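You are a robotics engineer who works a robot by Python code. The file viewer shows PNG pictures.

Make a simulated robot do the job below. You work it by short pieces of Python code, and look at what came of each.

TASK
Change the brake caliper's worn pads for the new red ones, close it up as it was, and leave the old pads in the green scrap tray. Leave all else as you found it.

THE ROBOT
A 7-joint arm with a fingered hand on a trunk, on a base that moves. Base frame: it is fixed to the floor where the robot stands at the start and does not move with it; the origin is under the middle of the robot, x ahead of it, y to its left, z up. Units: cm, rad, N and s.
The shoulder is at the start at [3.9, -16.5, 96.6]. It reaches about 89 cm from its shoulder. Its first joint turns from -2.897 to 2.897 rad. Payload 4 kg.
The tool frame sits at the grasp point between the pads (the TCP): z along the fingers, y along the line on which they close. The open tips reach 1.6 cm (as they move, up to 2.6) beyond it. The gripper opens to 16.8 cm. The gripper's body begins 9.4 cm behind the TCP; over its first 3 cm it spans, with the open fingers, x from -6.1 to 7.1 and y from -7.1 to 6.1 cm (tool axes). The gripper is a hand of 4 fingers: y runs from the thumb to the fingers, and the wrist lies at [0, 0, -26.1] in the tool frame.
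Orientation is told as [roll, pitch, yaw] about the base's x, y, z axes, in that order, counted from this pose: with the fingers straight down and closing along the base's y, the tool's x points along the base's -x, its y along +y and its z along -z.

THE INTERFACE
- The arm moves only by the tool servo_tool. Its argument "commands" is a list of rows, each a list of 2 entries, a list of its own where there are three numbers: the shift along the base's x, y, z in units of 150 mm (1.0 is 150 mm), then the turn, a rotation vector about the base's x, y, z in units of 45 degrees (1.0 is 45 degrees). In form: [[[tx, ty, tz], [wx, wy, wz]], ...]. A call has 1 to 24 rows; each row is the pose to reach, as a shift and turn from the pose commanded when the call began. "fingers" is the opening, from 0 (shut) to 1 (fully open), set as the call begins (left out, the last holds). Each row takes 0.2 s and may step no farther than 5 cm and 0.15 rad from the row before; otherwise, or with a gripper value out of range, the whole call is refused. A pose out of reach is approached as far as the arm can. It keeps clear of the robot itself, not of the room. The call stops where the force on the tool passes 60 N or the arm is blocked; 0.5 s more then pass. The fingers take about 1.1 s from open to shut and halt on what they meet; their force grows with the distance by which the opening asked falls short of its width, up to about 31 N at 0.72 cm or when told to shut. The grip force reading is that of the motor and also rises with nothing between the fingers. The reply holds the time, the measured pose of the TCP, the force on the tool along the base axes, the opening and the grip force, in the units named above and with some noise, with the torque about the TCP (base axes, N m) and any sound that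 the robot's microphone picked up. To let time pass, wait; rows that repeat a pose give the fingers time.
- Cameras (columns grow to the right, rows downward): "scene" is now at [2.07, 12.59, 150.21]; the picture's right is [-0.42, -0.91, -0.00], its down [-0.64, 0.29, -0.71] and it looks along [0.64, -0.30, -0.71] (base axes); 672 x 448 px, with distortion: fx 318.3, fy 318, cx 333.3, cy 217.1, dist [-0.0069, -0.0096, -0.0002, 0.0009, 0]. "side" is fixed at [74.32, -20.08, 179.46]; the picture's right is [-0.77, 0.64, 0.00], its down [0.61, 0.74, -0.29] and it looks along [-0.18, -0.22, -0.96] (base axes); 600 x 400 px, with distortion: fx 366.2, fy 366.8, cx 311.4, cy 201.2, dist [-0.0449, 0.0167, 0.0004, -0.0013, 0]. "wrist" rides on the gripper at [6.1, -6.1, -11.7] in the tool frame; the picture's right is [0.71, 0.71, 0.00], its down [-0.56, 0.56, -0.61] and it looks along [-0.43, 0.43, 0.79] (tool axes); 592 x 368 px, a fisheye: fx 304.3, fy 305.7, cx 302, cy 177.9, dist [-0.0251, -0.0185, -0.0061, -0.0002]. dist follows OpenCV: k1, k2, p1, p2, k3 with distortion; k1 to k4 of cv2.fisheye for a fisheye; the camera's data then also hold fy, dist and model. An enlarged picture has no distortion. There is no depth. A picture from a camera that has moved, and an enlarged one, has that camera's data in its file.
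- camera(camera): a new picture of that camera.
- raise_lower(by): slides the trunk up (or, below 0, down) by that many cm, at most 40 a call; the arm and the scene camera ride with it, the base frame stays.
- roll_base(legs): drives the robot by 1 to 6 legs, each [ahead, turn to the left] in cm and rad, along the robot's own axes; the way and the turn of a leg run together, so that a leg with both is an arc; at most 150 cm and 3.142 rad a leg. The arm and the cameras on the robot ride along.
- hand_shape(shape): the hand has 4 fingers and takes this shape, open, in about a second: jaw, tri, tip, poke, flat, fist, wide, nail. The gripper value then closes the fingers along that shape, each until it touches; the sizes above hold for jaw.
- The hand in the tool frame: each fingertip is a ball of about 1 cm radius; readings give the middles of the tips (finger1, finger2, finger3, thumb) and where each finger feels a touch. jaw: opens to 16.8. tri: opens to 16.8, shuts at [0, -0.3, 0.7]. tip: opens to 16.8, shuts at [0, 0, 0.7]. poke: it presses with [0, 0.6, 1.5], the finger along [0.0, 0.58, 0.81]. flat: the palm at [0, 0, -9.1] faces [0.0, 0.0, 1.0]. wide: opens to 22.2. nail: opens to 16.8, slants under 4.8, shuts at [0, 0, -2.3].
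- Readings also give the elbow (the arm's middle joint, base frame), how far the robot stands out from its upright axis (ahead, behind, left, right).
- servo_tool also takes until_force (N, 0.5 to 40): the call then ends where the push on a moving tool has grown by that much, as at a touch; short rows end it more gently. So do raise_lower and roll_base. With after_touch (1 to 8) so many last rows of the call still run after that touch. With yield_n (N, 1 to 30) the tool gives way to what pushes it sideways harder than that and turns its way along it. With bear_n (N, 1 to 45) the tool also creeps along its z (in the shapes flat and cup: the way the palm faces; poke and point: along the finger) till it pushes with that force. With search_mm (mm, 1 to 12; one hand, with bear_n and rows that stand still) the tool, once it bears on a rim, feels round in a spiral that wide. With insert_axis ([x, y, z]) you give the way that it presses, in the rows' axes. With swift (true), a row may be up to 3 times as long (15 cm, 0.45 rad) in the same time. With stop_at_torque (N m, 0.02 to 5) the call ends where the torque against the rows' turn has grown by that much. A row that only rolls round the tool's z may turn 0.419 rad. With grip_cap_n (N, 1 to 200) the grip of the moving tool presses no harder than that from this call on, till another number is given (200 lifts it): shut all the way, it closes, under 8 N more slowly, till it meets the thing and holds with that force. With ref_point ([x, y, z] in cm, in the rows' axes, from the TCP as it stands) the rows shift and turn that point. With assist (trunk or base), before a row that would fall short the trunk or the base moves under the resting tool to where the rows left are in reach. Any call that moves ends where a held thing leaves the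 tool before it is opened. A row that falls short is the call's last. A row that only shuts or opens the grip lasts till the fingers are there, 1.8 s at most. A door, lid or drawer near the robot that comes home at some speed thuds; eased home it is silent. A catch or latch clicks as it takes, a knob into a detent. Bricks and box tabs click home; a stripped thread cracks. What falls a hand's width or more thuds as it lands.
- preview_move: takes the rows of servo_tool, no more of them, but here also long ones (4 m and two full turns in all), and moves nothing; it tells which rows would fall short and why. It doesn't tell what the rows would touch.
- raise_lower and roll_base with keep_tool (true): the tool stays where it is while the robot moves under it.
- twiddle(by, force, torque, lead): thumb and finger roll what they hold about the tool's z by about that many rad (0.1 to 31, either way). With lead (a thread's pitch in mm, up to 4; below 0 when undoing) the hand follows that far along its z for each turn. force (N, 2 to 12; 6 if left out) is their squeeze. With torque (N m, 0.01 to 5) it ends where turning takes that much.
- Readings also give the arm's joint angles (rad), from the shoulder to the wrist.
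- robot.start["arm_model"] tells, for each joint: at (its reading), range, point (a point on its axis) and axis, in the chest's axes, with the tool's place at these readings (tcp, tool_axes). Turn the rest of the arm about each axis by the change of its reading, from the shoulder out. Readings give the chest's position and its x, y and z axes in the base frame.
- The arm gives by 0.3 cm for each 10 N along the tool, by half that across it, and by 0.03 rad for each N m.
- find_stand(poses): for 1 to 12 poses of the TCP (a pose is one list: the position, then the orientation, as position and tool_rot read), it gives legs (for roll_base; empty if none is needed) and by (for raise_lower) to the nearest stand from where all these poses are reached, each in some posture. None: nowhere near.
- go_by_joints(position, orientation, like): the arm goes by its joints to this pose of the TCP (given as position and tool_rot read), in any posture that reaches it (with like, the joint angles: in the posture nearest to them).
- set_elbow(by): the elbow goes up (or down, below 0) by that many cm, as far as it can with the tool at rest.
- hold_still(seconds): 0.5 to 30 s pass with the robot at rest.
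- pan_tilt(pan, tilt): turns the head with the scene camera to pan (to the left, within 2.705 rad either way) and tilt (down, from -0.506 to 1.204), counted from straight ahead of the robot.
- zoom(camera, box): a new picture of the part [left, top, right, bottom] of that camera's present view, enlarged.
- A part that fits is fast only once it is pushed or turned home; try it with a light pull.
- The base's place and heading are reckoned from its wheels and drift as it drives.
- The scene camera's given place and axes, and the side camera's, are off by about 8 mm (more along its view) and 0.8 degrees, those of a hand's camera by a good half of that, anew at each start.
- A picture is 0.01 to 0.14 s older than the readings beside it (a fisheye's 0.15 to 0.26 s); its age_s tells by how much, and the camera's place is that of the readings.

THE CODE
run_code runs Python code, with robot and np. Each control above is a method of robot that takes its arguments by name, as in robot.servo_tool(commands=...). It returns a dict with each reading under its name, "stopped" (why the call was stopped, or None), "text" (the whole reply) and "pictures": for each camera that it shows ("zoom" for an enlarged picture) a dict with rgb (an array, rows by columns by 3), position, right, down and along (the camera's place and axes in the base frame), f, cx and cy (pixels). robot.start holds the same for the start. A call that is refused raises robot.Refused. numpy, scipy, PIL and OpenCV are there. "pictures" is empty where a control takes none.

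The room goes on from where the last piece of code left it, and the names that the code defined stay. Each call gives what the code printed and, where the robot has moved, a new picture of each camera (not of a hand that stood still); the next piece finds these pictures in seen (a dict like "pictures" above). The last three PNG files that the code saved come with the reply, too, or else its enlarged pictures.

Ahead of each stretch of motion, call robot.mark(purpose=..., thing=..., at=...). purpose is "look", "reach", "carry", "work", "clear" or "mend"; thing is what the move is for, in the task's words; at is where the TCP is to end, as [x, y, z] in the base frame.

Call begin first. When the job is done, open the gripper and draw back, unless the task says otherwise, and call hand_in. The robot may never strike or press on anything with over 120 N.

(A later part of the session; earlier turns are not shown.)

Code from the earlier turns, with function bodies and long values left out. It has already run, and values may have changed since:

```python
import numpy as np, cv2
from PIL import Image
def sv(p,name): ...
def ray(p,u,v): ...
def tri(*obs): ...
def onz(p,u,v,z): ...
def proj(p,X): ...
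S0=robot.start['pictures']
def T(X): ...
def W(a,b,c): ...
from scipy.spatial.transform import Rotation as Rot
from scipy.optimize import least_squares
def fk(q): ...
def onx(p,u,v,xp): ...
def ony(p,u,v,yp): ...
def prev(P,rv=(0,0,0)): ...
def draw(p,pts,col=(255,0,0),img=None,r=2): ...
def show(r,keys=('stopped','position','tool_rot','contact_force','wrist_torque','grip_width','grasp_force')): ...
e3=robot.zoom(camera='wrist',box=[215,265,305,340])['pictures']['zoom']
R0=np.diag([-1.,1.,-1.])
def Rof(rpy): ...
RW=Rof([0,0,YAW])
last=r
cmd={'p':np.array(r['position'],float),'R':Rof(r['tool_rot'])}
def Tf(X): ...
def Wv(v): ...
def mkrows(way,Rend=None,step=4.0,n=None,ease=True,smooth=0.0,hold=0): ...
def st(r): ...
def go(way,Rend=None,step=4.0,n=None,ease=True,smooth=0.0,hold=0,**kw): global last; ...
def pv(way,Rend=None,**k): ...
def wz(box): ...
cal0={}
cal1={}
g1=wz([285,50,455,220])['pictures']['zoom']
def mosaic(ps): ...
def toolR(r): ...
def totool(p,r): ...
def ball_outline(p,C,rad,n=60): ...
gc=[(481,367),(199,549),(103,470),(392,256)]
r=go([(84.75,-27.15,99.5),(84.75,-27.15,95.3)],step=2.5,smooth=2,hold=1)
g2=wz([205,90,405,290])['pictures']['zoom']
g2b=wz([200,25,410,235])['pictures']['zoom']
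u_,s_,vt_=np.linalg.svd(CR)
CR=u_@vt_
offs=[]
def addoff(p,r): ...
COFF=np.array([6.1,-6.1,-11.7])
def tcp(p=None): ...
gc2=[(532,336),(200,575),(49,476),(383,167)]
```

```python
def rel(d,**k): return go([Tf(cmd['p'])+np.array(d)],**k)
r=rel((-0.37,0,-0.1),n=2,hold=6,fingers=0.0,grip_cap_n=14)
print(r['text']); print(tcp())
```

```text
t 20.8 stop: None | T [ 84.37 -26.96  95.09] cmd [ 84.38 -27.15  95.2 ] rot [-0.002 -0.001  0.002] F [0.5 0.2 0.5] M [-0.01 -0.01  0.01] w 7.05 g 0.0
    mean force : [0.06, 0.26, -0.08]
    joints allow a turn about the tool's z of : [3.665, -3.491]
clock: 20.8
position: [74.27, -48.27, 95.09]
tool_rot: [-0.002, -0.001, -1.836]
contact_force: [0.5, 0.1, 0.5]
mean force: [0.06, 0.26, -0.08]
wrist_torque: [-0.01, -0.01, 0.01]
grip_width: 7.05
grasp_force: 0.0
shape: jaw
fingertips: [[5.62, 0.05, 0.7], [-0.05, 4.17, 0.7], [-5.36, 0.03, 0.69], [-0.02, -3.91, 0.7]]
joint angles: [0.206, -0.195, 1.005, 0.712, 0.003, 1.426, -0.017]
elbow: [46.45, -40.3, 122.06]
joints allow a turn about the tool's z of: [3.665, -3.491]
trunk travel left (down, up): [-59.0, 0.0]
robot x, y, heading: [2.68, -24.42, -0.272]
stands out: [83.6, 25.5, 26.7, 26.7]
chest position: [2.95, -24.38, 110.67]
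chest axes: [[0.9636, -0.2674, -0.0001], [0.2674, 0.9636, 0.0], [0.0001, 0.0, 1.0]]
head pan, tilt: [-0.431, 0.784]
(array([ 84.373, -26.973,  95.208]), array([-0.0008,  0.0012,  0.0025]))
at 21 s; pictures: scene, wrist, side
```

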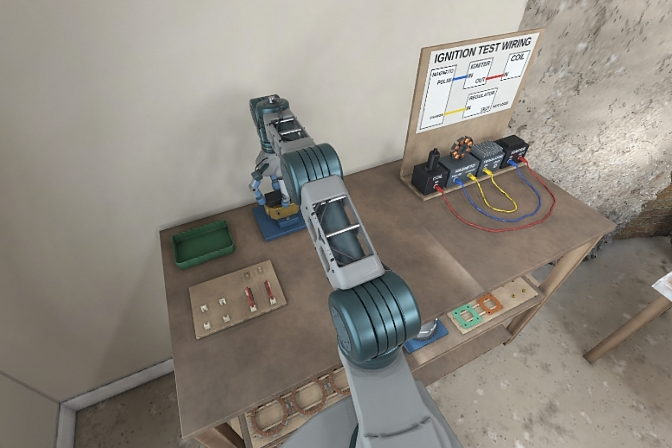

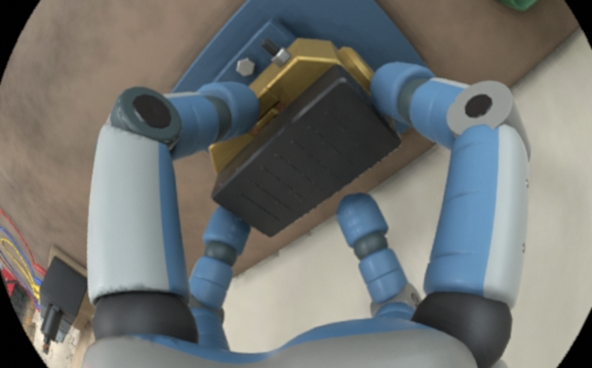

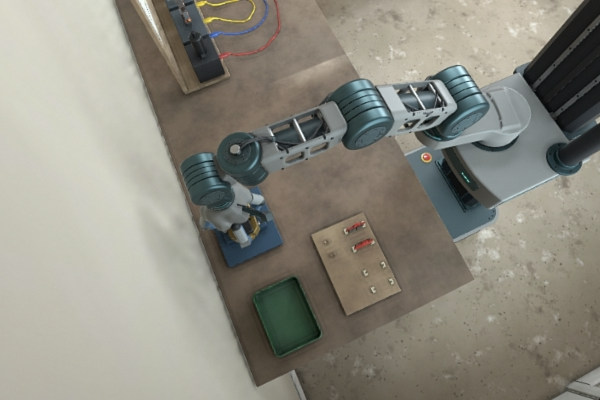

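```python
r=rel((0,0,0),n=1,fingers=0.0)
print(r['text']); print(tcp())
```

```text
t 22.0 stop: None | T [ 84.36 -26.97  95.08] cmd [ 84.38 -27.15  95.2 ] rot [-0.002 -0.001  0.002] F [-0.8  0.3 -0.3] M [-0.01  0.02 -0.03] w 5.64 g 13.8
    mean force : [-0.8, 0.38, 0.33]
    touch : [[4.55, -0.01, 0.69], [0.02, 2.13, 0.71], [-4.49, -0.03, 0.75], [-0.05, -2.29, 0.73]]
    joints allow a turn about the tool's z of : [3.665, -3.491]
clock: 22.0
position: [74.26, -48.27, 95.08]
tool_rot: [-0.002, -0.001, -1.836]
contact_force: [-0.7, 0.5, -0.3]
mean force: [-0.8, 0.38, 0.33]
wrist_torque: [-0.01, 0.02, -0.03]
grip_width: 5.64
grasp_force: 13.8
shape: jaw
fingertips: [[5.44, 0.03, 0.67], [0.03, 2.77, 0.76], [-5.22, 0.06, 0.67], [-0.03, -3.08, 0.74]]
touch: [[4.55, -0.01, 0.69], [0.02, 2.13, 0.71], [-4.49, -0.03, 0.75], [-0.05, -2.29, 0.73]]
joint angles: [0.206, -0.195, 1.005, 0.712, 0.003, 1.426, -0.017]
elbow: [46.45, -40.3, 122.06]
joints allow a turn about the tool's z of: [3.665, -3.491]
trunk travel left (down, up): [-59.0, 0.0]
robot x, y, heading: [2.68, -24.42, -0.272]
stands out: [82.7, 25.5, 26.7, 26.7]
chest position: [2.95, -24.38, 110.66]
chest axes: [[0.9636, -0.2674, -0.0001], [0.2674, 0.9636, 0.0], [0.0001, 0.0, 1.0]]
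head pan, tilt: [-0.431, 0.784]
(array([ 84.36 , -26.975,  95.197]), array([-0.0008,  0.0014,  0.0025]))
at 22 s; pictures: scene, wrist, side
```

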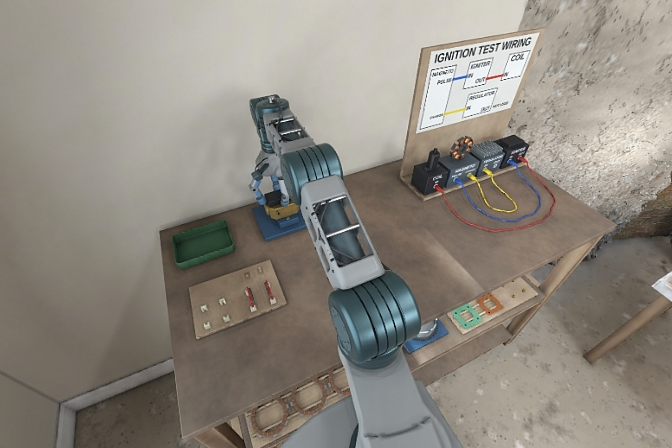

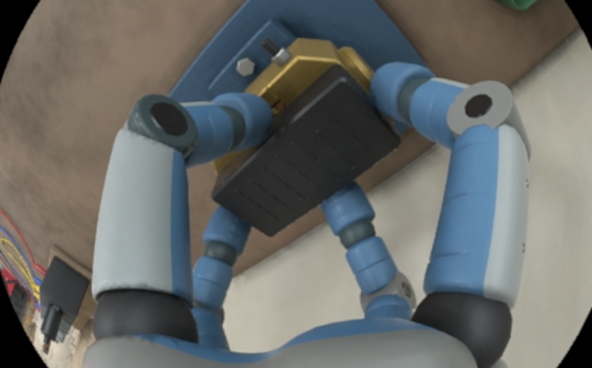

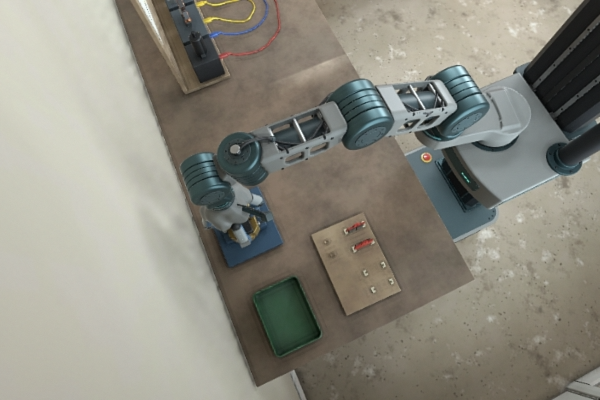

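```python
cover_ref=wz([200,25,410,235])['pictures']['zoom']; cover_tcp=tcp(cover_ref); cover_read=last
robot.mark(purpose='work',thing='caliper cover (lift off)',at=list(W(84.36,-27,98.7).round(1)))
r=rel((0,0,3.4),n=8,until_force=14)
print(r['text']); print(tcp())
```

```text
t 24.0 stop: None | T [ 84.45 -26.97  98.58] cmd [ 84.38 -27.15  98.6 ] rot [-0.002 -0.001  0.002] F [-0.1 -0.1  0.5] M [-0.02  0.    0.02] w 5.58 g 14.1
    touch : [[4.59, 0.0, 0.63], [-0.04, 2.11, 0.53], [-4.57, 0.03, 0.74], [0.05, -2.19, 0.64]]
    joints allow a turn about the tool's z of : [3.316, -3.142]
    heard : pop
clock: 24.0
position: [74.34, -48.3, 98.58]
tool_rot: [-0.002, -0.001, -1.836]
contact_force: [-0.1, -0.1, 0.5]
wrist_torque: [-0.02, 0.01, 0.02]
grip_width: 5.58
grasp_force: 14.1
shape: jaw
fingertips: [[5.27, 0.03, 0.69], [0.05, 2.67, 0.57], [-5.08, -0.03, 0.71], [0.02, -3.0, 0.57]]
touch: [[4.59, 0.0, 0.63], [-0.04, 2.11, 0.53], [-4.57, 0.03, 0.74], [0.05, -2.19, 0.64]]
joint angles: [0.171, -0.15, 1.004, 0.593, 0.009, 1.546, -0.035]
elbow: [46.74, -40.02, 121.69]
joints allow a turn about the tool's z of: [3.316, -3.142]
trunk travel left (down, up): [-59.0, 0.0]
robot x, y, heading: [2.68, -24.42, -0.272]
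stands out: [82.7, 25.5, 26.7, 26.7]
chest position: [2.95, -24.38, 110.67]
chest axes: [[0.9636, -0.2674, 0.0], [0.2674, 0.9636, -0.0001], [0.0001, 0.0, 1.0]]
head pan, tilt: [-0.431, 0.784]
heard: pop
(array([ 84.314, -26.958,  98.674]), array([0.0013, 0.0013, 0.0014]))
at 24 s; pictures: scene, wrist, side, 101_zoom.png
```

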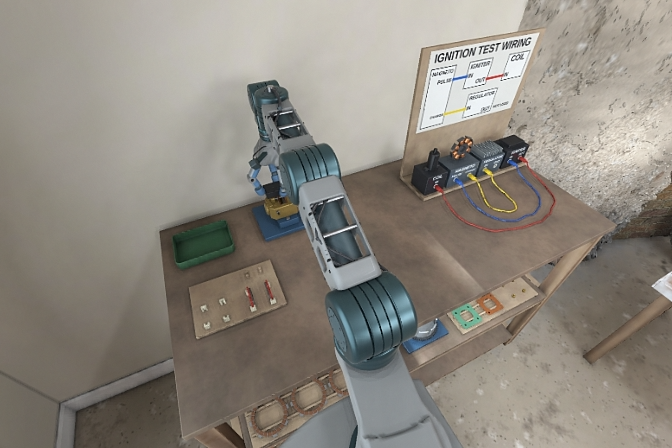

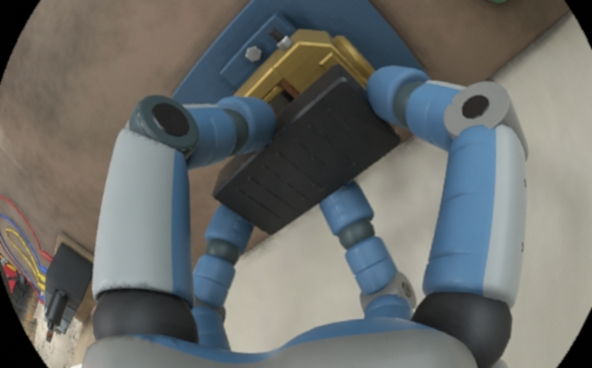

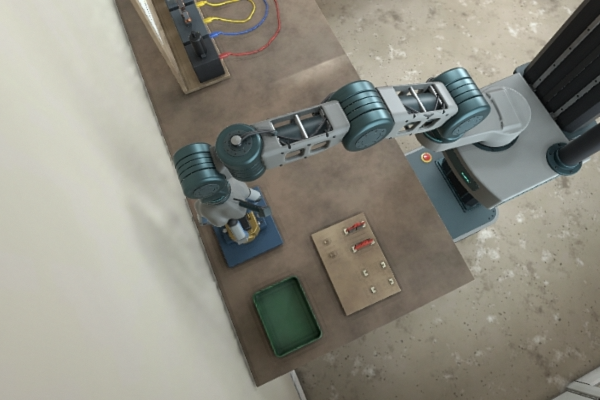

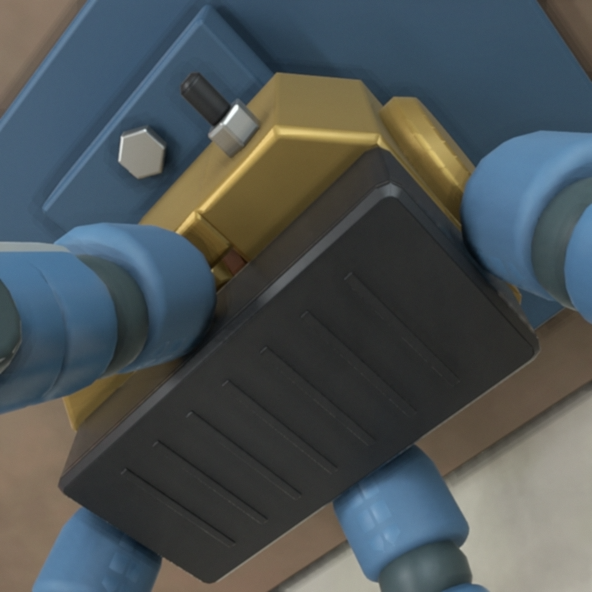

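```python
cover_ref2=wz([200,25,410,235])['pictures']['zoom']
h1=robot.zoom(camera='scene',box=[245,170,320,230])['pictures']['zoom']
h2=robot.zoom(camera='side',box=[205,195,285,260])['pictures']['zoom']
```

```text
at 24 s; pictures: 105_zoom.png, 106_zoom.png, 107_zoom.png
```

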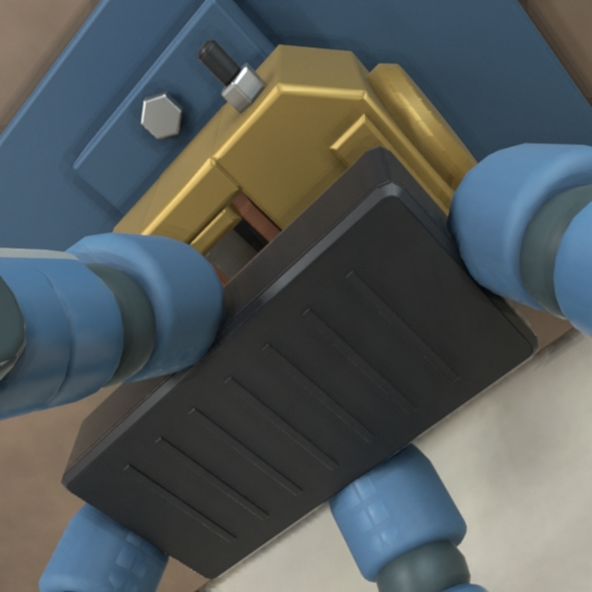

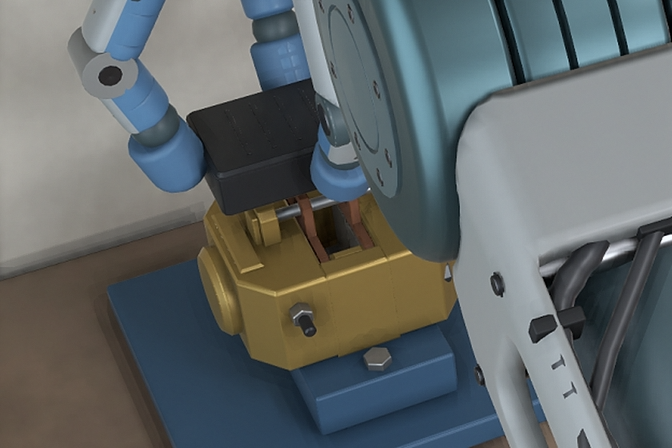

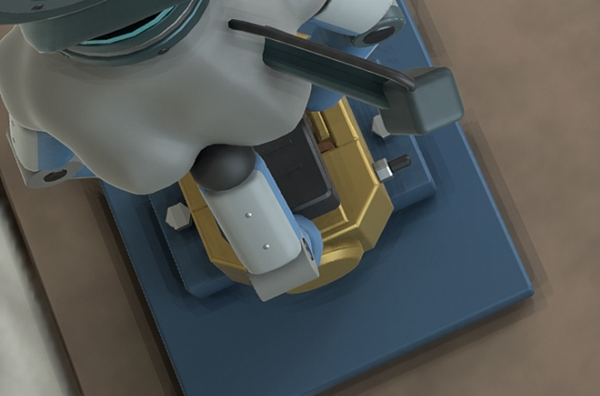

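```python
robot.mark(purpose='carry',thing='caliper cover',at=list(W(66,-35,87).round(1)))
r=go([(77,-29.5,98.8),(66,-35,95),(66,-35,88.3)],step=3.5,smooth=4)
r=rel((0,0,-2.4),n=8,ease=False,until_force=3)
print(r['text']); print(tcp())
```

```text
t 26.5 stop: None | T [ 65.84 -34.9   88.24] cmd [ 66.  -35.   88.3] rot [-0.002 -0.001  0.002] F [ 0.4 -0.1 -0.2] M [-0.01 -0.01  0.02] w 5.58 g 14.0
    touch : [[4.57, 0.02, 0.65], [-0.02, 2.12, 0.58], [-4.51, -0.05, 0.67], [-0.01, -2.28, 0.61]]
    joints allow a turn about the tool's z of : [3.316, -2.967]
t 28.1 stop: stopped in row 6: the force on the tool changed by as much as was asked; the commanded pose now lies on the row's line, as far along as the tool got | T [ 66.03 -34.92  87.02] cmd [ 66.03 -34.92  87.02] rot [-0.002 -0.001  0.002] F [ 0.6 -0.8  0.4] M [0.   0.03 0.01] w 5.59 g 13.6
    touch : [[4.64, 0.0, 0.6], [0.05, 2.12, 0.63], [-4.51, 0.02, 0.69], [0.07, -2.35, 0.63]]
    joints allow a turn about the tool's z of : [3.316, -2.967]
    stopped in row 6 : the force on the tool changed by as much as was asked; the commanded pose now lies on the row's line, as far along as the tool got
clock: 28.1
position: [54.48, -51.1, 87.02]
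tool_rot: [-0.002, -0.001, -1.836]
contact_force: [0.4, -0.9, 0.4]
wrist_torque: [0.01, 0.03, 0.01]
grip_width: 5.59
grasp_force: 13.6
shape: jaw
fingertips: [[5.27, 0.03, 0.69], [0.05, 2.67, 0.57], [-5.08, -0.03, 0.71], [0.02, -3.0, 0.57]]
touch: [[4.64, 0.0, 0.6], [0.05, 2.12, 0.63], [-4.51, 0.02, 0.69], [0.07, -2.35, 0.63]]
joint angles: [0.543, -0.452, 0.475, 1.95, 0.002, 0.719, -0.098]
elbow: [34.67, -43.24, 132.27]
joints allow a turn about the tool's z of: [3.316, -2.967]
trunk travel left (down, up): [-59.2, -0.2]
robot x, y, heading: [2.68, -24.42, -0.272]
stands out: [64.3, 25.5, 26.7, 26.7]
chest position: [2.95, -24.39, 110.66]
chest axes: [[0.9636, -0.2674, -0.0001], [0.2674, 0.9636, 0.0], [0.0, 0.0, 1.0]]
head pan, tilt: [-0.431, 0.784]
stopped in row 6: the force on the tool changed by as much as was asked; the commanded pose now lies on the row's line, as far along as the tool got
(array([ 66.032, -34.886,  87.279]), array([-0.0012,  0.0012,  0.0002]))
at 28 s; pictures: scene, wrist, side
```

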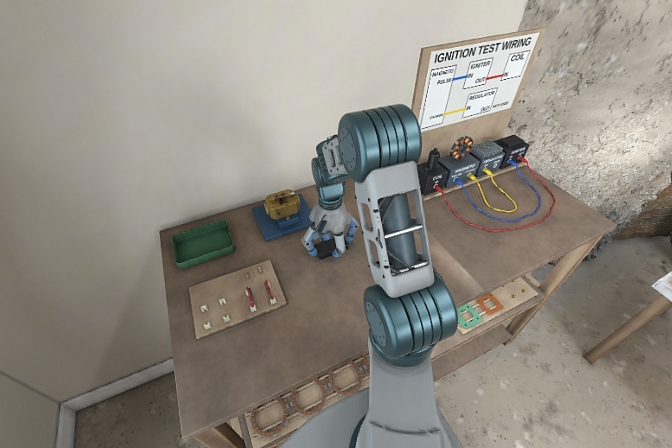

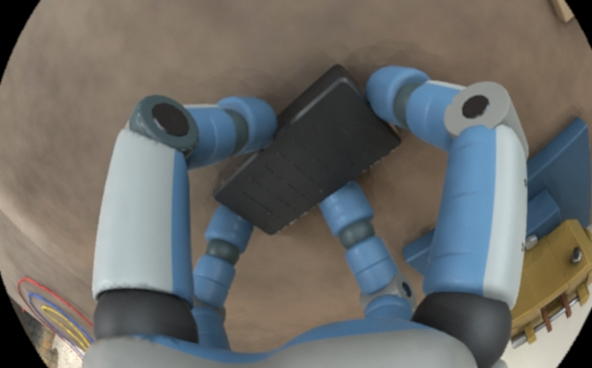

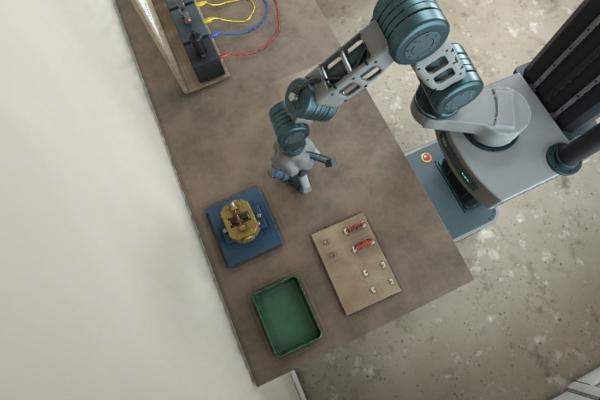

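```python
cover_down=tcp(); cover_ref3=wz([200,25,410,235])['pictures']['zoom']
k1=robot.zoom(camera='scene',box=[258,180,306,214])['pictures']['zoom']
k2=robot.zoom(camera='side',box=[208,192,268,240])['pictures']['zoom']
k3=wz([495,270,592,362])['pictures']['zoom']
def big(p,name,s=1.7):
    Image.fromarray(cv2.resize(p['rgb'],None,fx=s,fy=s,interpolation=cv2.INTER_CUBIC)).save(name)
big(k1,'a.png',2);big(k2,'b.png',2);big(k3,'c.png',2)
```

```text
at 28 s; pictures: a.png, b.png, c.png
```

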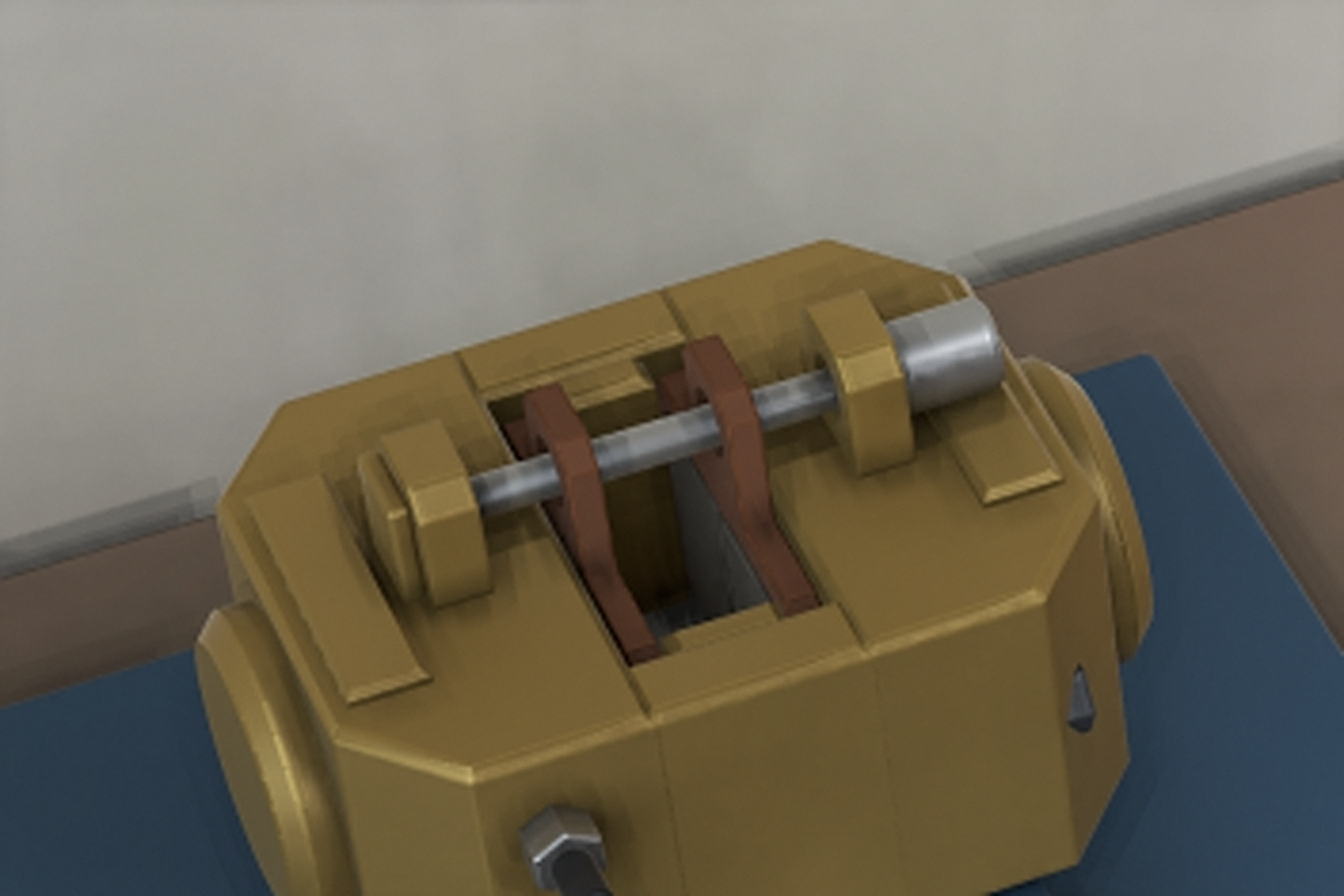

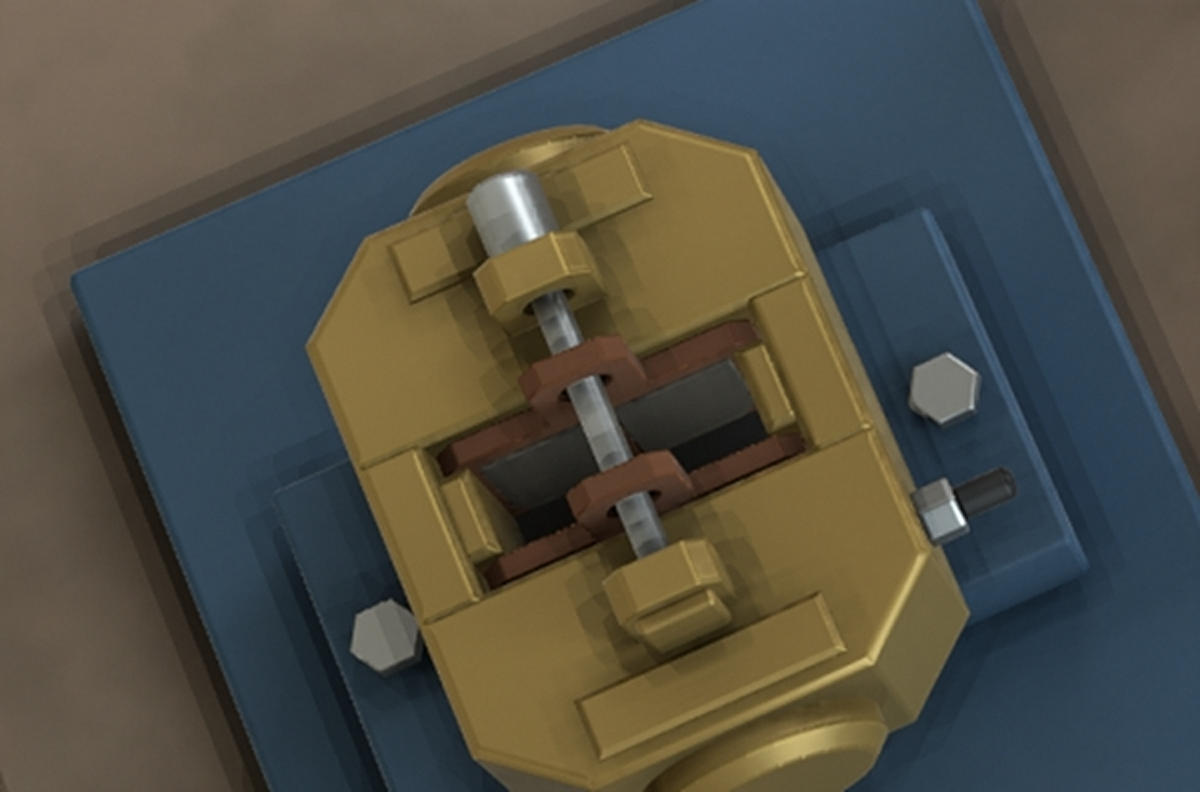

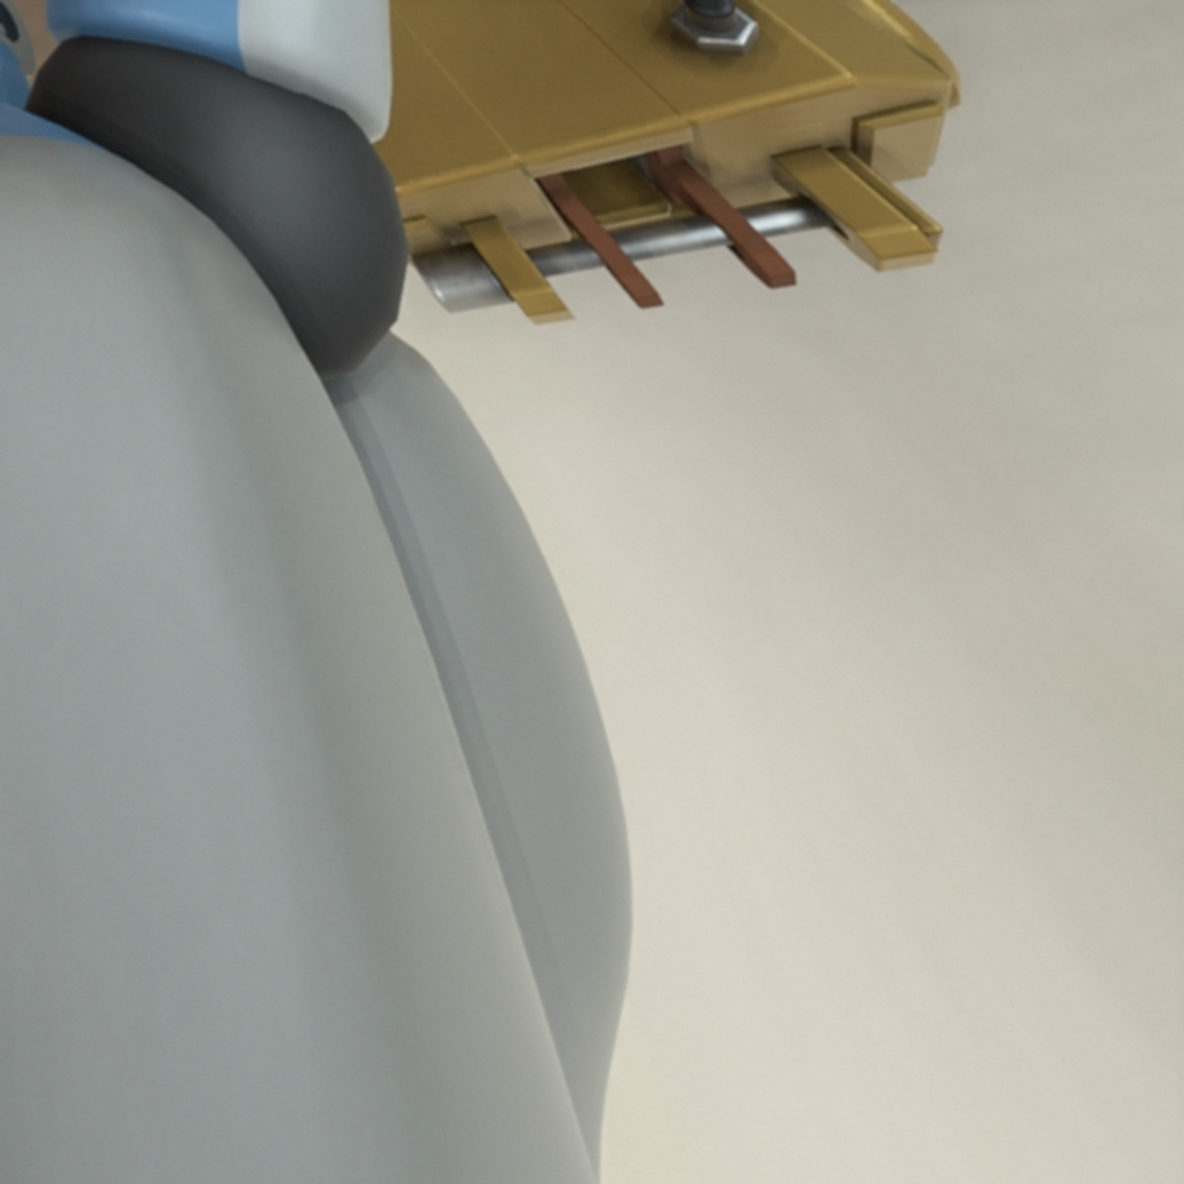

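```python
def h(u): return (u[0]/2-0.25,u[1]/2-0.25)
F={
'top_nearL':((470,775),(925,552)),
'top_nearR':((1040,595),(757,150)),
'top_farR':((828,240),(308,346)),
'top_farL':((285,403),(472,752)),
'seam_nearL':((648,715),(872,428)),
'seam_nearR':((866,648),(802,274)),
'seam_farR':((663,290),(362,467)),
'seam_farL':((456,351),(425,622)),
'pocket_nearL':((633,671),(817,447)),
'pocket_nearR':((836,603),(750,300)),
'pocket_farL':((482,394),(484,596)),
'pocket_farR':((686,333),(418,448)),
'rib_nearL':((675,632),(793,428)),
'rib_nearR':((770,604),(762,343)),
'earL_top':((553,410),(626,468)),
'earR_top':((712,360),(580,352)),
'lugL_top':((425,455),(660,566)),
'lugR_top':((848,322),(535,256)),
'head_end':((988,338),(503,188)),
'head_in':((897,368),(527,245)),
'nipple':((562,838),(943,510)),
'ridgeL_a':((350,698),(843,653)),
'ridgeL_b':((428,676),(820,594)),
'ridgeR_a':((985,500),(650,197)),
'ridgeR_b':((1060,476),(628,144)),
}
L={k:tri((k1,*h(a)),(k2,*h(b))) for k,(a,b) in F.items()}
cen=np.mean([Tf(L[k][0]) for k in ('top_nearL','top_nearR','top_farR','top_farL')],0);print(cen)
for k,(X,e) in L.items(): print(k,(Tf(X)-cen).round(2),e)
```

```text
[ 84.49862562 -26.65287097  91.5475    ]
top_nearL [-3.65  3.39  0.03] [0.15, 0.15]
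top_nearR [-3.63 -3.43  0.16] [0.15, 0.15]
top_farR [ 3.67 -3.38 -0.06] [0.17, 0.17]
top_farL [ 3.6   3.41 -0.14] [0.15, 0.15]
seam_nearL [-3.62  1.3   0.11] [0.14, 0.14]
seam_nearR [-3.54 -1.35  0.06] [0.16, 0.16]
seam_farR [ 3.57 -1.27 -0.03] [0.17, 0.17]
seam_farL [ 3.54  1.32 -0.04] [0.15, 0.15]
pocket_nearL [-2.76  1.21  0.02] [0.13, 0.13]
pocket_nearR [-2.68 -1.29  0.07] [0.16, 0.16]
pocket_farL [2.6  1.3  0.01] [0.14, 0.14]
pocket_farR [ 2.71 -1.25 -0.04] [0.13, 0.13]
rib_nearL [-2.54  0.72  0.17] [0.02, 0.02]
rib_nearR [-2.6  -0.53  0.28] [0.15, 0.15]
earL_top [-0.2   1.01  1.92] [0.22, 0.22]
earR_top [-0.21 -0.9   1.99] [0.22, 0.22]
lugL_top [-0.11  2.52  1.73] [0.22, 0.22]
lugR_top [-0.12 -2.56  1.9 ] [0.22, 0.22]
head_end [ 0.03 -4.18  0.91] [0.15, 0.15]
head_in [ 0.01 -3.12  0.9 ] [0.22, 0.22]
nipple [-4.09  2.61 -0.9 ] [0.12, 0.12]
ridgeL_a [-1.97  4.3   0.13] [0.11, 0.11]
ridgeL_b [-1.99  3.36  0.14] [0.14, 0.14]
ridgeR_a [-1.89 -3.39  0.22] [0.15, 0.15]
ridgeR_b [-1.88 -4.31  0.24] [0.14, 0.14]
at 28 s; pictures: none, as the robot has not moved
```

```python
big(g1,'a.png',2);big(g2b,'b.png',2);big(cover_ref2,'c.png',2)
```

```text
at 28 s; pictures: a.png, b.png, c.png
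```

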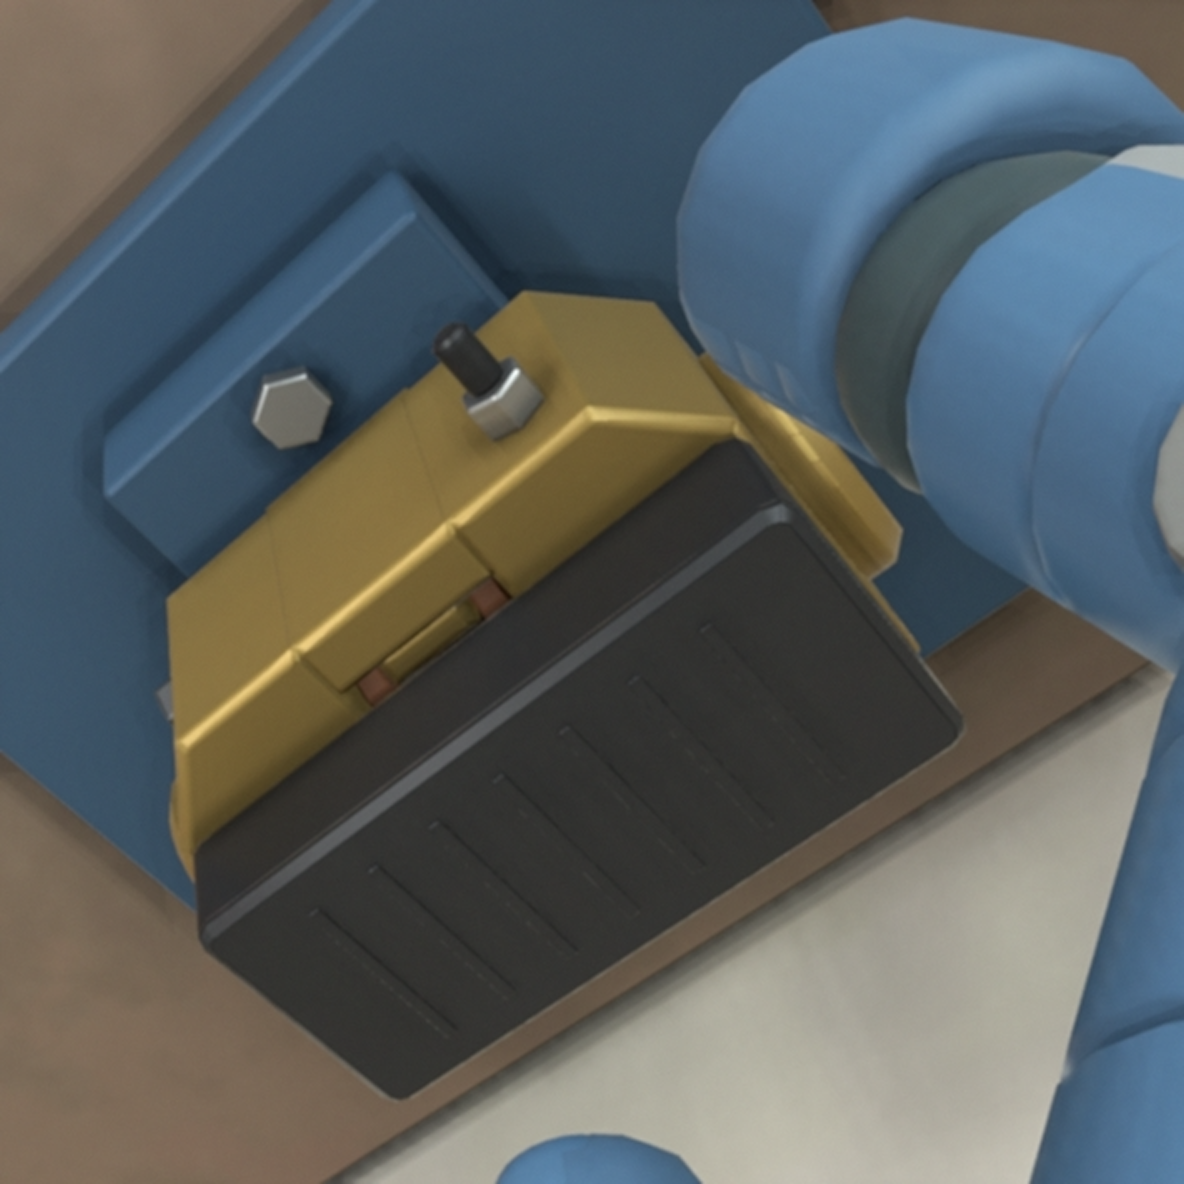

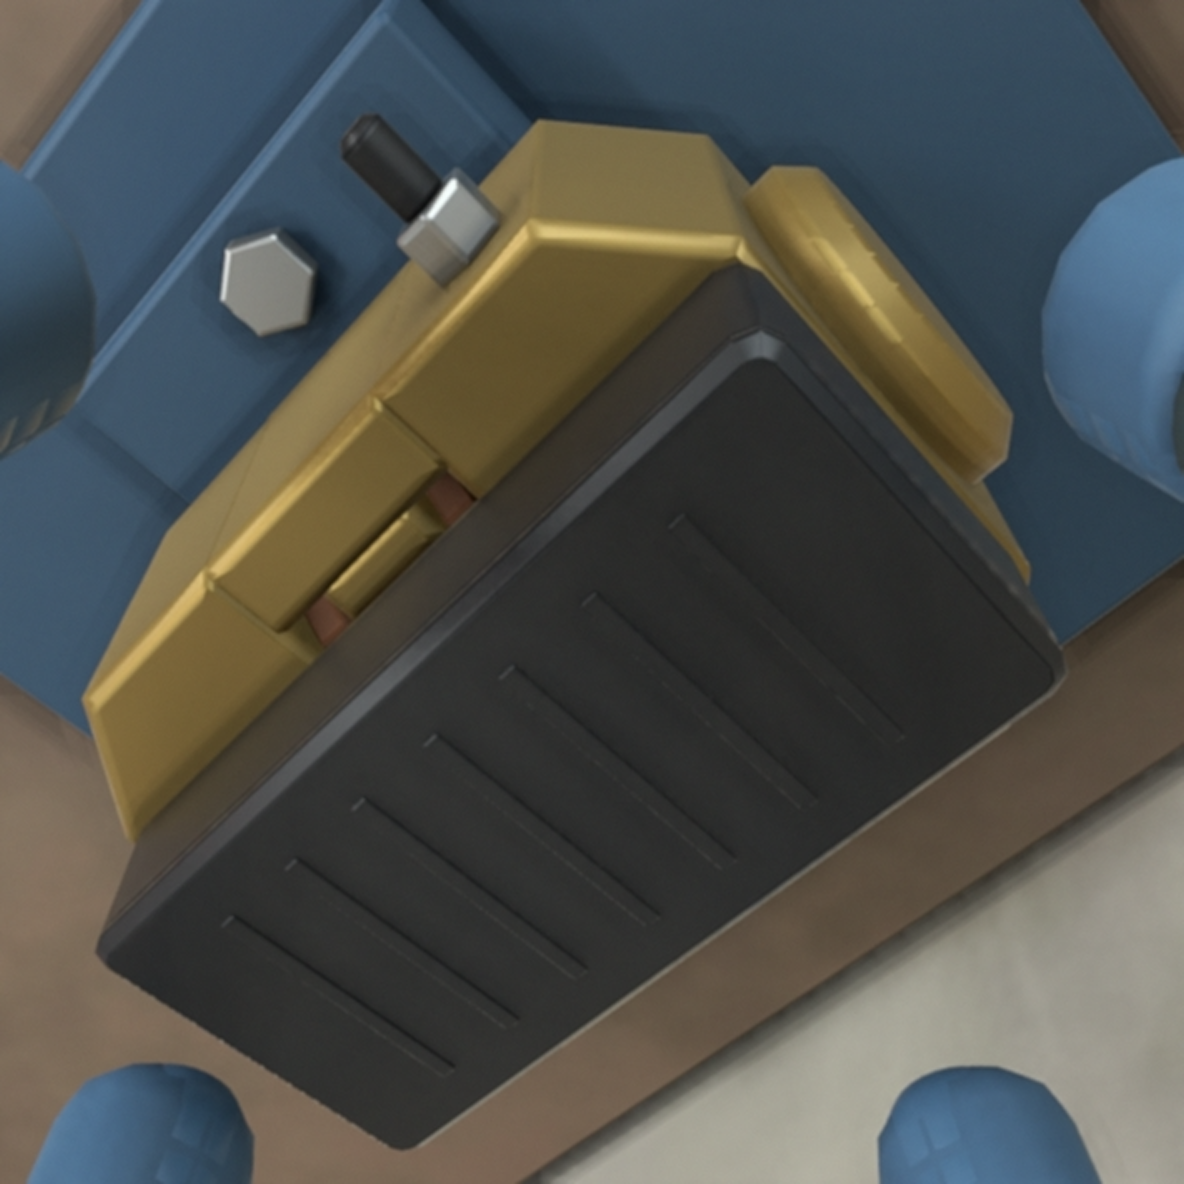

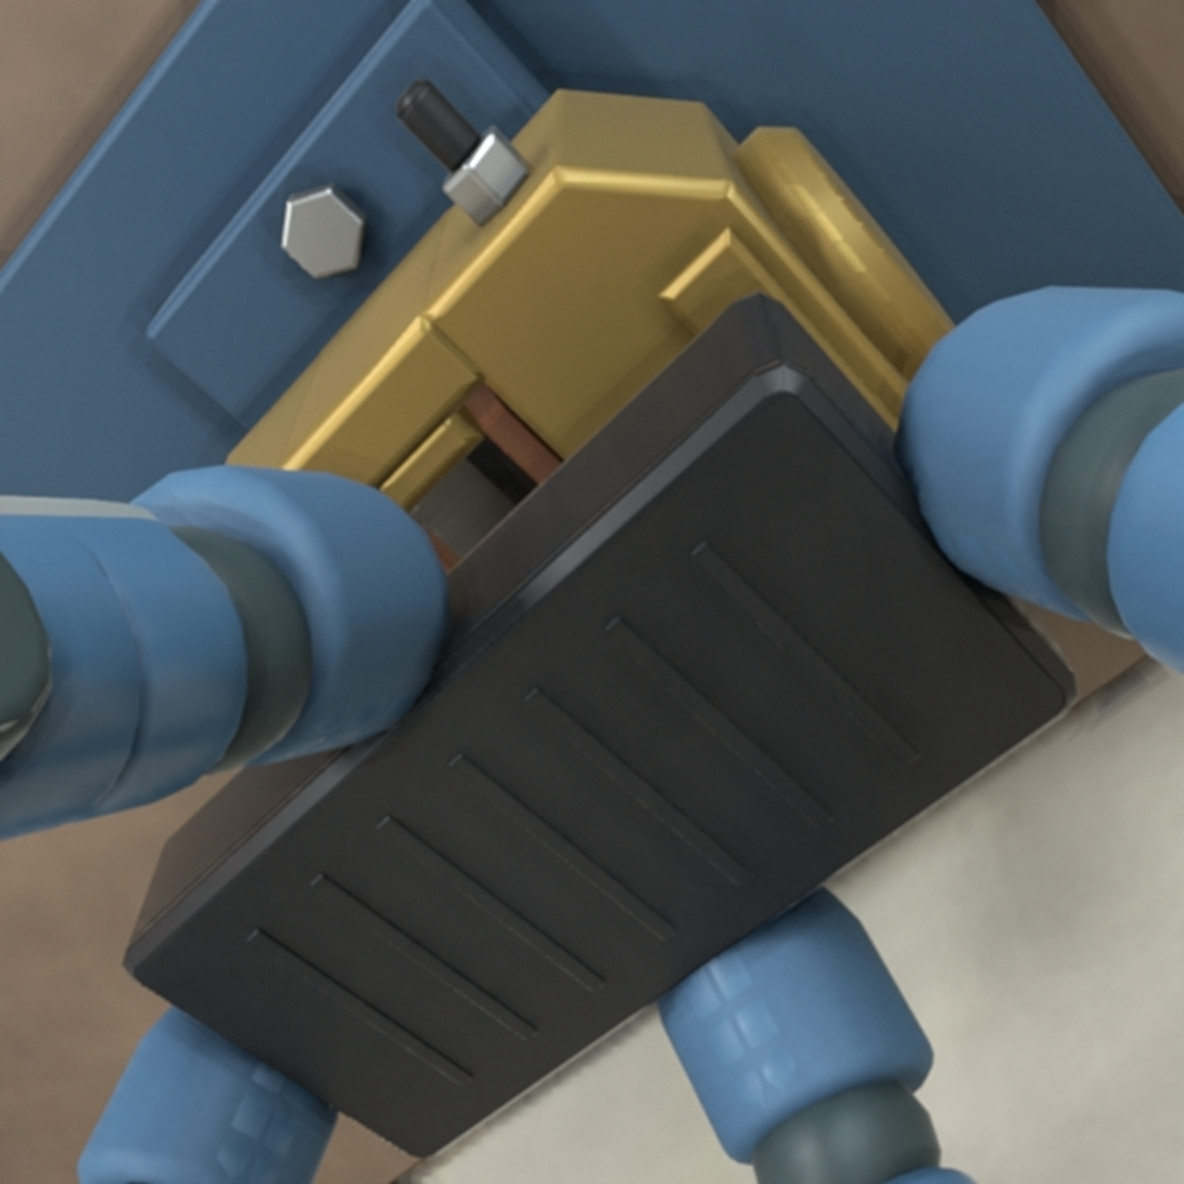

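```python
def corr(p,m):
    """apply mount correction m=(dx,dy,dz in tool axes, rx,ry,rz in tool axes) to a wrist picture"""
    Rc=np.array([p['right'],p['down'],p['along']]).T;R=Rc@CR.T
    q=dict(p);q['position']=p['position']+R@m[:3]
    Rn=R@Rot.from_rotvec(m[3:6]).as_matrix()@CR
    q['right'],q['down'],q['along']=Rn[:,0],Rn[:,1],Rn[:,2]
    return q
OBS=[]  # (pic, name, (u,v))
def add(p,d,s=2):
    for k,uv in d.items(): OBS.append((p,k,((uv[0]+0.5)/s-0.5,(uv[1]+0.5)/s-0.5)))
add(g1,dict(bolt=(292,411),tnL=(592,413),tnR=(186,746),tcL=(735,431),snL=(450,528),snR=(296,654),bnL=(526,291),bcL=(654,303),
  r0=(706,629),r1=(633,681),r2=(564,731),r3=(498,778),r4=(433,825),r5=(373,870),r6=(313,913),cfR=(400,1098),cfL=(961,729),cnR=(205,940),cnL=(780,515)))
add(g2b,dict(bolt=(267,284),tnL=(534,231),tnR=(93,703),tcL=(740,247),snL=(377,403),snR=(208,579),bnL=(541,120),bcL=(708,136),
  r0=(675,521),r1=(588,599),r2=(506,672),r3=(430,740),r4=(358,804),r5=(291,864),r6=(227,921),cfR=(402,1149),cfL=(1062,678),cnR=(103,955),cnL=(762,346)))
add(cover_ref2,dict(bolt=(322,232),tnL=(560,175),tcL=(731,189),snL=(426,321),bnL=(558,90),bcL=(703,103)))
add(k3,dict(tnL=(848,76),snL=(686,117),snR=(519,160)))
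add(e3,dict(bolt=(373,253),tnR=(284,328),snR=(324,345)),s=1)
def model(x):
    cx,cy,cz,yw=x[:4];P={}
    a,b_,c_,d_,sn,hb,bx,bz,rx,rs,rz,ca,cb,cz2=x[4:18]
    P['tnL']=(-a,b_,0);P['tnR']=(-a,-b_,0);P['tcL']=(-c_,d_,0);P['snL']=(-a,sn,0);P['snR']=(-a,-sn,0)
    P['bnL']=(-a-0.03,b_+0.03,-hb);P['bcL']=(-c_-0.03,d_+0.03,-hb);P['bolt']=(-bx,0,-bz)
    for i in range(7):P['r%d'%i]=(-rx,(3-i)*rs,rz)
    P['cfR']=(ca,-cb,cz2);P['cfL']=(ca,cb,cz2);P['cnR']=(-ca,-cb,cz2);P['cnL']=(-ca,cb,cz2)
    Rz=Rot.from_rotvec([0,0,yw]).as_matrix()
    return {k:Wv(Rz@np.array(v)+[cx,cy,cz]) for k,v in P.items()}
def res(x,touch=1.0):
    m=x[18:24];P=model(x);out=[]
    for p,k,uv in OBS:
        s=1.0 if p is not k3 and p is not e3 else 4.0
        if k[0]=='c': s*=1.5
        out+=list((proj(corr(p,m),P[k])[0]-uv)/s)
    out+=list(m[:3]/0.3)+list(m[3:]/0.006)
    out+=[touch*(x[0]-84.28)/0.05,touch*(x[1]+26.945)/0.05]
    return np.array(out)
x0=np.r_[84.3,-26.95,93.5,0,3.6,3.4,2.1,4.5,1.3,4.3,4.6,4.1,1.5,1,2.05,2.1,4.45,1.95,np.zeros(6)]
for tch in (0,1):
    s=least_squares(res,x0,args=(tch,),loss='soft_l1');print(s.x[:18].round(3),s.x[18:].round(4),np.sqrt(np.mean(s.fun**2)))
print(s.fun.round(1))
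```

```text
[ 8.4185e+01 -2.6438e+01  9.3773e+01  9.0000e-03  3.4700e+00  3.3260e+00
  2.1280e+00  4.4760e+00  1.2600e+00  4.0580e+00  4.5280e+00  3.9330e+00
  1.4790e+00  9.8900e-01  2.1460e+00  2.0290e+00  4.3520e+00  2.0240e+00] [ 0.3449 -0.3442  0.0119 -0.0112 -0.0005 -0.0126] 1.414352500139739
[ 8.4277e+01 -2.6915e+01  9.3730e+01  5.0000e-03  3.4850e+00  3.3320e+00
  2.1420e+00  4.4870e+00  1.2620e+00  4.0910e+00  4.5490e+00  3.9380e+00
  1.4880e+00  9.8900e-01  2.1530e+00  2.0340e+00  4.3560e+00  2.0160e+00] [-0.1341 -0.2367  0.0084 -0.01    0.0022 -0.0096] 1.446907891094845
[-0.5 -0.2 -1.4  0.9 -1.9  0.5 -0.3 -2.6  0.7 -0.4  0.9 -0.7 -0.6  0.3
 -1.3 -0.7 -0.6 -0.4  0.1 -0.3  0.2 -0.2  0.1  0.4  0.8  0.   0.2 -0.2
  0.7 -0.2  0.3 -0.2 -0.1  1.1  0.6  0.5  0.2 -0.3 -1.5 -0.3  0.1 -1.
 -2.7  0.4  0.1 -0.3 -1.  -2.4 -0.3 -1.3 -1.   0.3 -2.3 -0.4  0.4  0.
  0.   0.1  0.1  0.  -0.2  0.1 -0.2  0.1 -0.4  0.1 -0.2 -0.1  0.9 -0.3
 -0.5 -0.7 -0.4  0.8  0.  -0.4  5.1  2.5  4.8  2.8  3.   3.   5.5  0.7
  4.8  3.7  1.7  3.4  0.5  0.8  0.5  0.6  0.4  0.3 -0.3 -0.6  0.  -1.2
 -0.1 -1.1 -0.4 -0.8  0.  -1.7  0.4 -1.6 -0.1  0.6]
at 28 s; pictures: none, as the robot has not moved
```

```python
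add(cover_ref,dict(bolt=(142,152.5),tnL=(277,132),tcL=(379,141),snL=(198,213),bnL=(276,73),bcL=(360,80)),s=1)
views=[g1,g2b,cover_ref,cover_ref2,k3,e3]
def vi(p): return [i for i,v in enumerate(views) if v is p][0]
def res2(x):
    m=x[18:24];P=model(x);out=[];dv=x[24:].reshape(-1,3)
    for p,k,uv in OBS:
        s=0.7 if p is not k3 and p is not e3 else 2.0
        if k[0]=='c': s*=2
        q=corr(p,m);q['position']=q['position']+Wv(dv[vi(p)])
        out+=list((proj(q,P[k])[0]-uv)/s)
    out+=list(m[:3]/0.3)+list(m[3:]/0.006)+list(dv.ravel()/0.1)
    out+=[(x[0]-84.28)/0.05,(x[1]+26.945)/0.05]
    return np.array(out)
s2=least_squares(res2,np.r_[s.x,np.zeros(18)],loss='soft_l1')
np.set_printoptions(suppress=True,linewidth=170)
print(s2.x[:18].round(3),s2.x[18:24].round(4),np.sqrt(np.mean(s2.fun**2)))
for v,dv in zip(views,s2.x[24:].reshape(-1,3)): print(tcp(v)[0],dv.round(3),(tcp(v)[0]+dv).round(2),tcp(v)[1])
print(s2.fun.round(1))
```

```text
[ 84.292 -26.931  93.786   0.005   3.46    3.314   2.11    4.472   1.264   4.155   4.53    3.954   1.472   0.989   2.132   2.022   4.349   2.006] [-0.0791 -0.0308 -0.0001 -0.0057 -0.0015 -0.0082] 0.844338678745892
[ 76.837 -27.741 102.36 ] [-0.059  0.006  0.015] [ 76.78 -27.74 102.37] [-0.0012  0.0029 -0.0005]
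[ 84.821 -26.998  95.294] [-0.114 -0.034  0.008] [ 84.71 -27.03  95.3 ] [0.001  0.0016 0.0018]
[ 84.36  -26.975  95.197] [0.054 0.012 0.087] [ 84.41 -26.96  95.28] [-0.0008  0.0014  0.0025]
[ 84.314 -26.958  98.674] [ 0.073 -0.036 -0.266] [ 84.39 -26.99  98.41] [0.0013 0.0013 0.0014]
[ 66.032 -34.886  87.279] [ 0.019 -0.005  0.171] [ 66.05 -34.89  87.45] [-0.0012  0.0012  0.0002]
[ 29.981 -65.17  116.799] [-0.05  -0.003 -0.138] [ 29.93 -65.17 116.66] [-0.001  -0.      1.5671]
[ 0.3 -0.4 -2.1  2.6 -1.8  0.9  0.5 -2.3  1.7  0.   1.6 -0.2 -0.5  0.2 -0.8 -1.1 -0.9 -0.5 -0.  -0.3 -0.  -0.2 -0.2  0.7  0.8  0.3 -0.2 -0.   0.6 -0.1  0.1 -0.1  0.1
  1.3  0.5  0.6  0.2 -0.2 -0.1 -0.4  0.2  0.3 -1.8  0.7  1.2  1.5 -0.2 -2.8  0.7 -0.9  0.2  0.9 -1.2 -0.   0.6 -0.   0.1  0.1  0.1  0.  -0.3  0.2 -0.1  0.1 -0.4  0.
  0.1 -0.4  0.7 -0.4 -0.5 -0.8 -0.3  0.7 -0.2 -0.4  0.5  0.  -0.6 -0.  -0.   0.6 -0.1 -1.7  1.9  0.3 -0.5  0.1  0.1  0.8  0.2  0.2 -0.3 -0.4 -0.   0.3  0.4 -0.6 -0.1
 -0.4 -0.3  0.6 -0.7 -0.8  0.2 -1.2 -0.2  0.4  3.3  0.4  0.1  0.8 -0.3 -0.1 -0.  -1.  -0.3 -1.4 -0.6  0.1  0.1 -1.1 -0.3  0.1  0.5  0.1  0.9  0.7 -0.4 -2.7  0.2 -0.1
  1.7 -0.5 -0.  -1.4  0.2  0.3]
at 28 s; pictures: none, as the robot has not moved
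```

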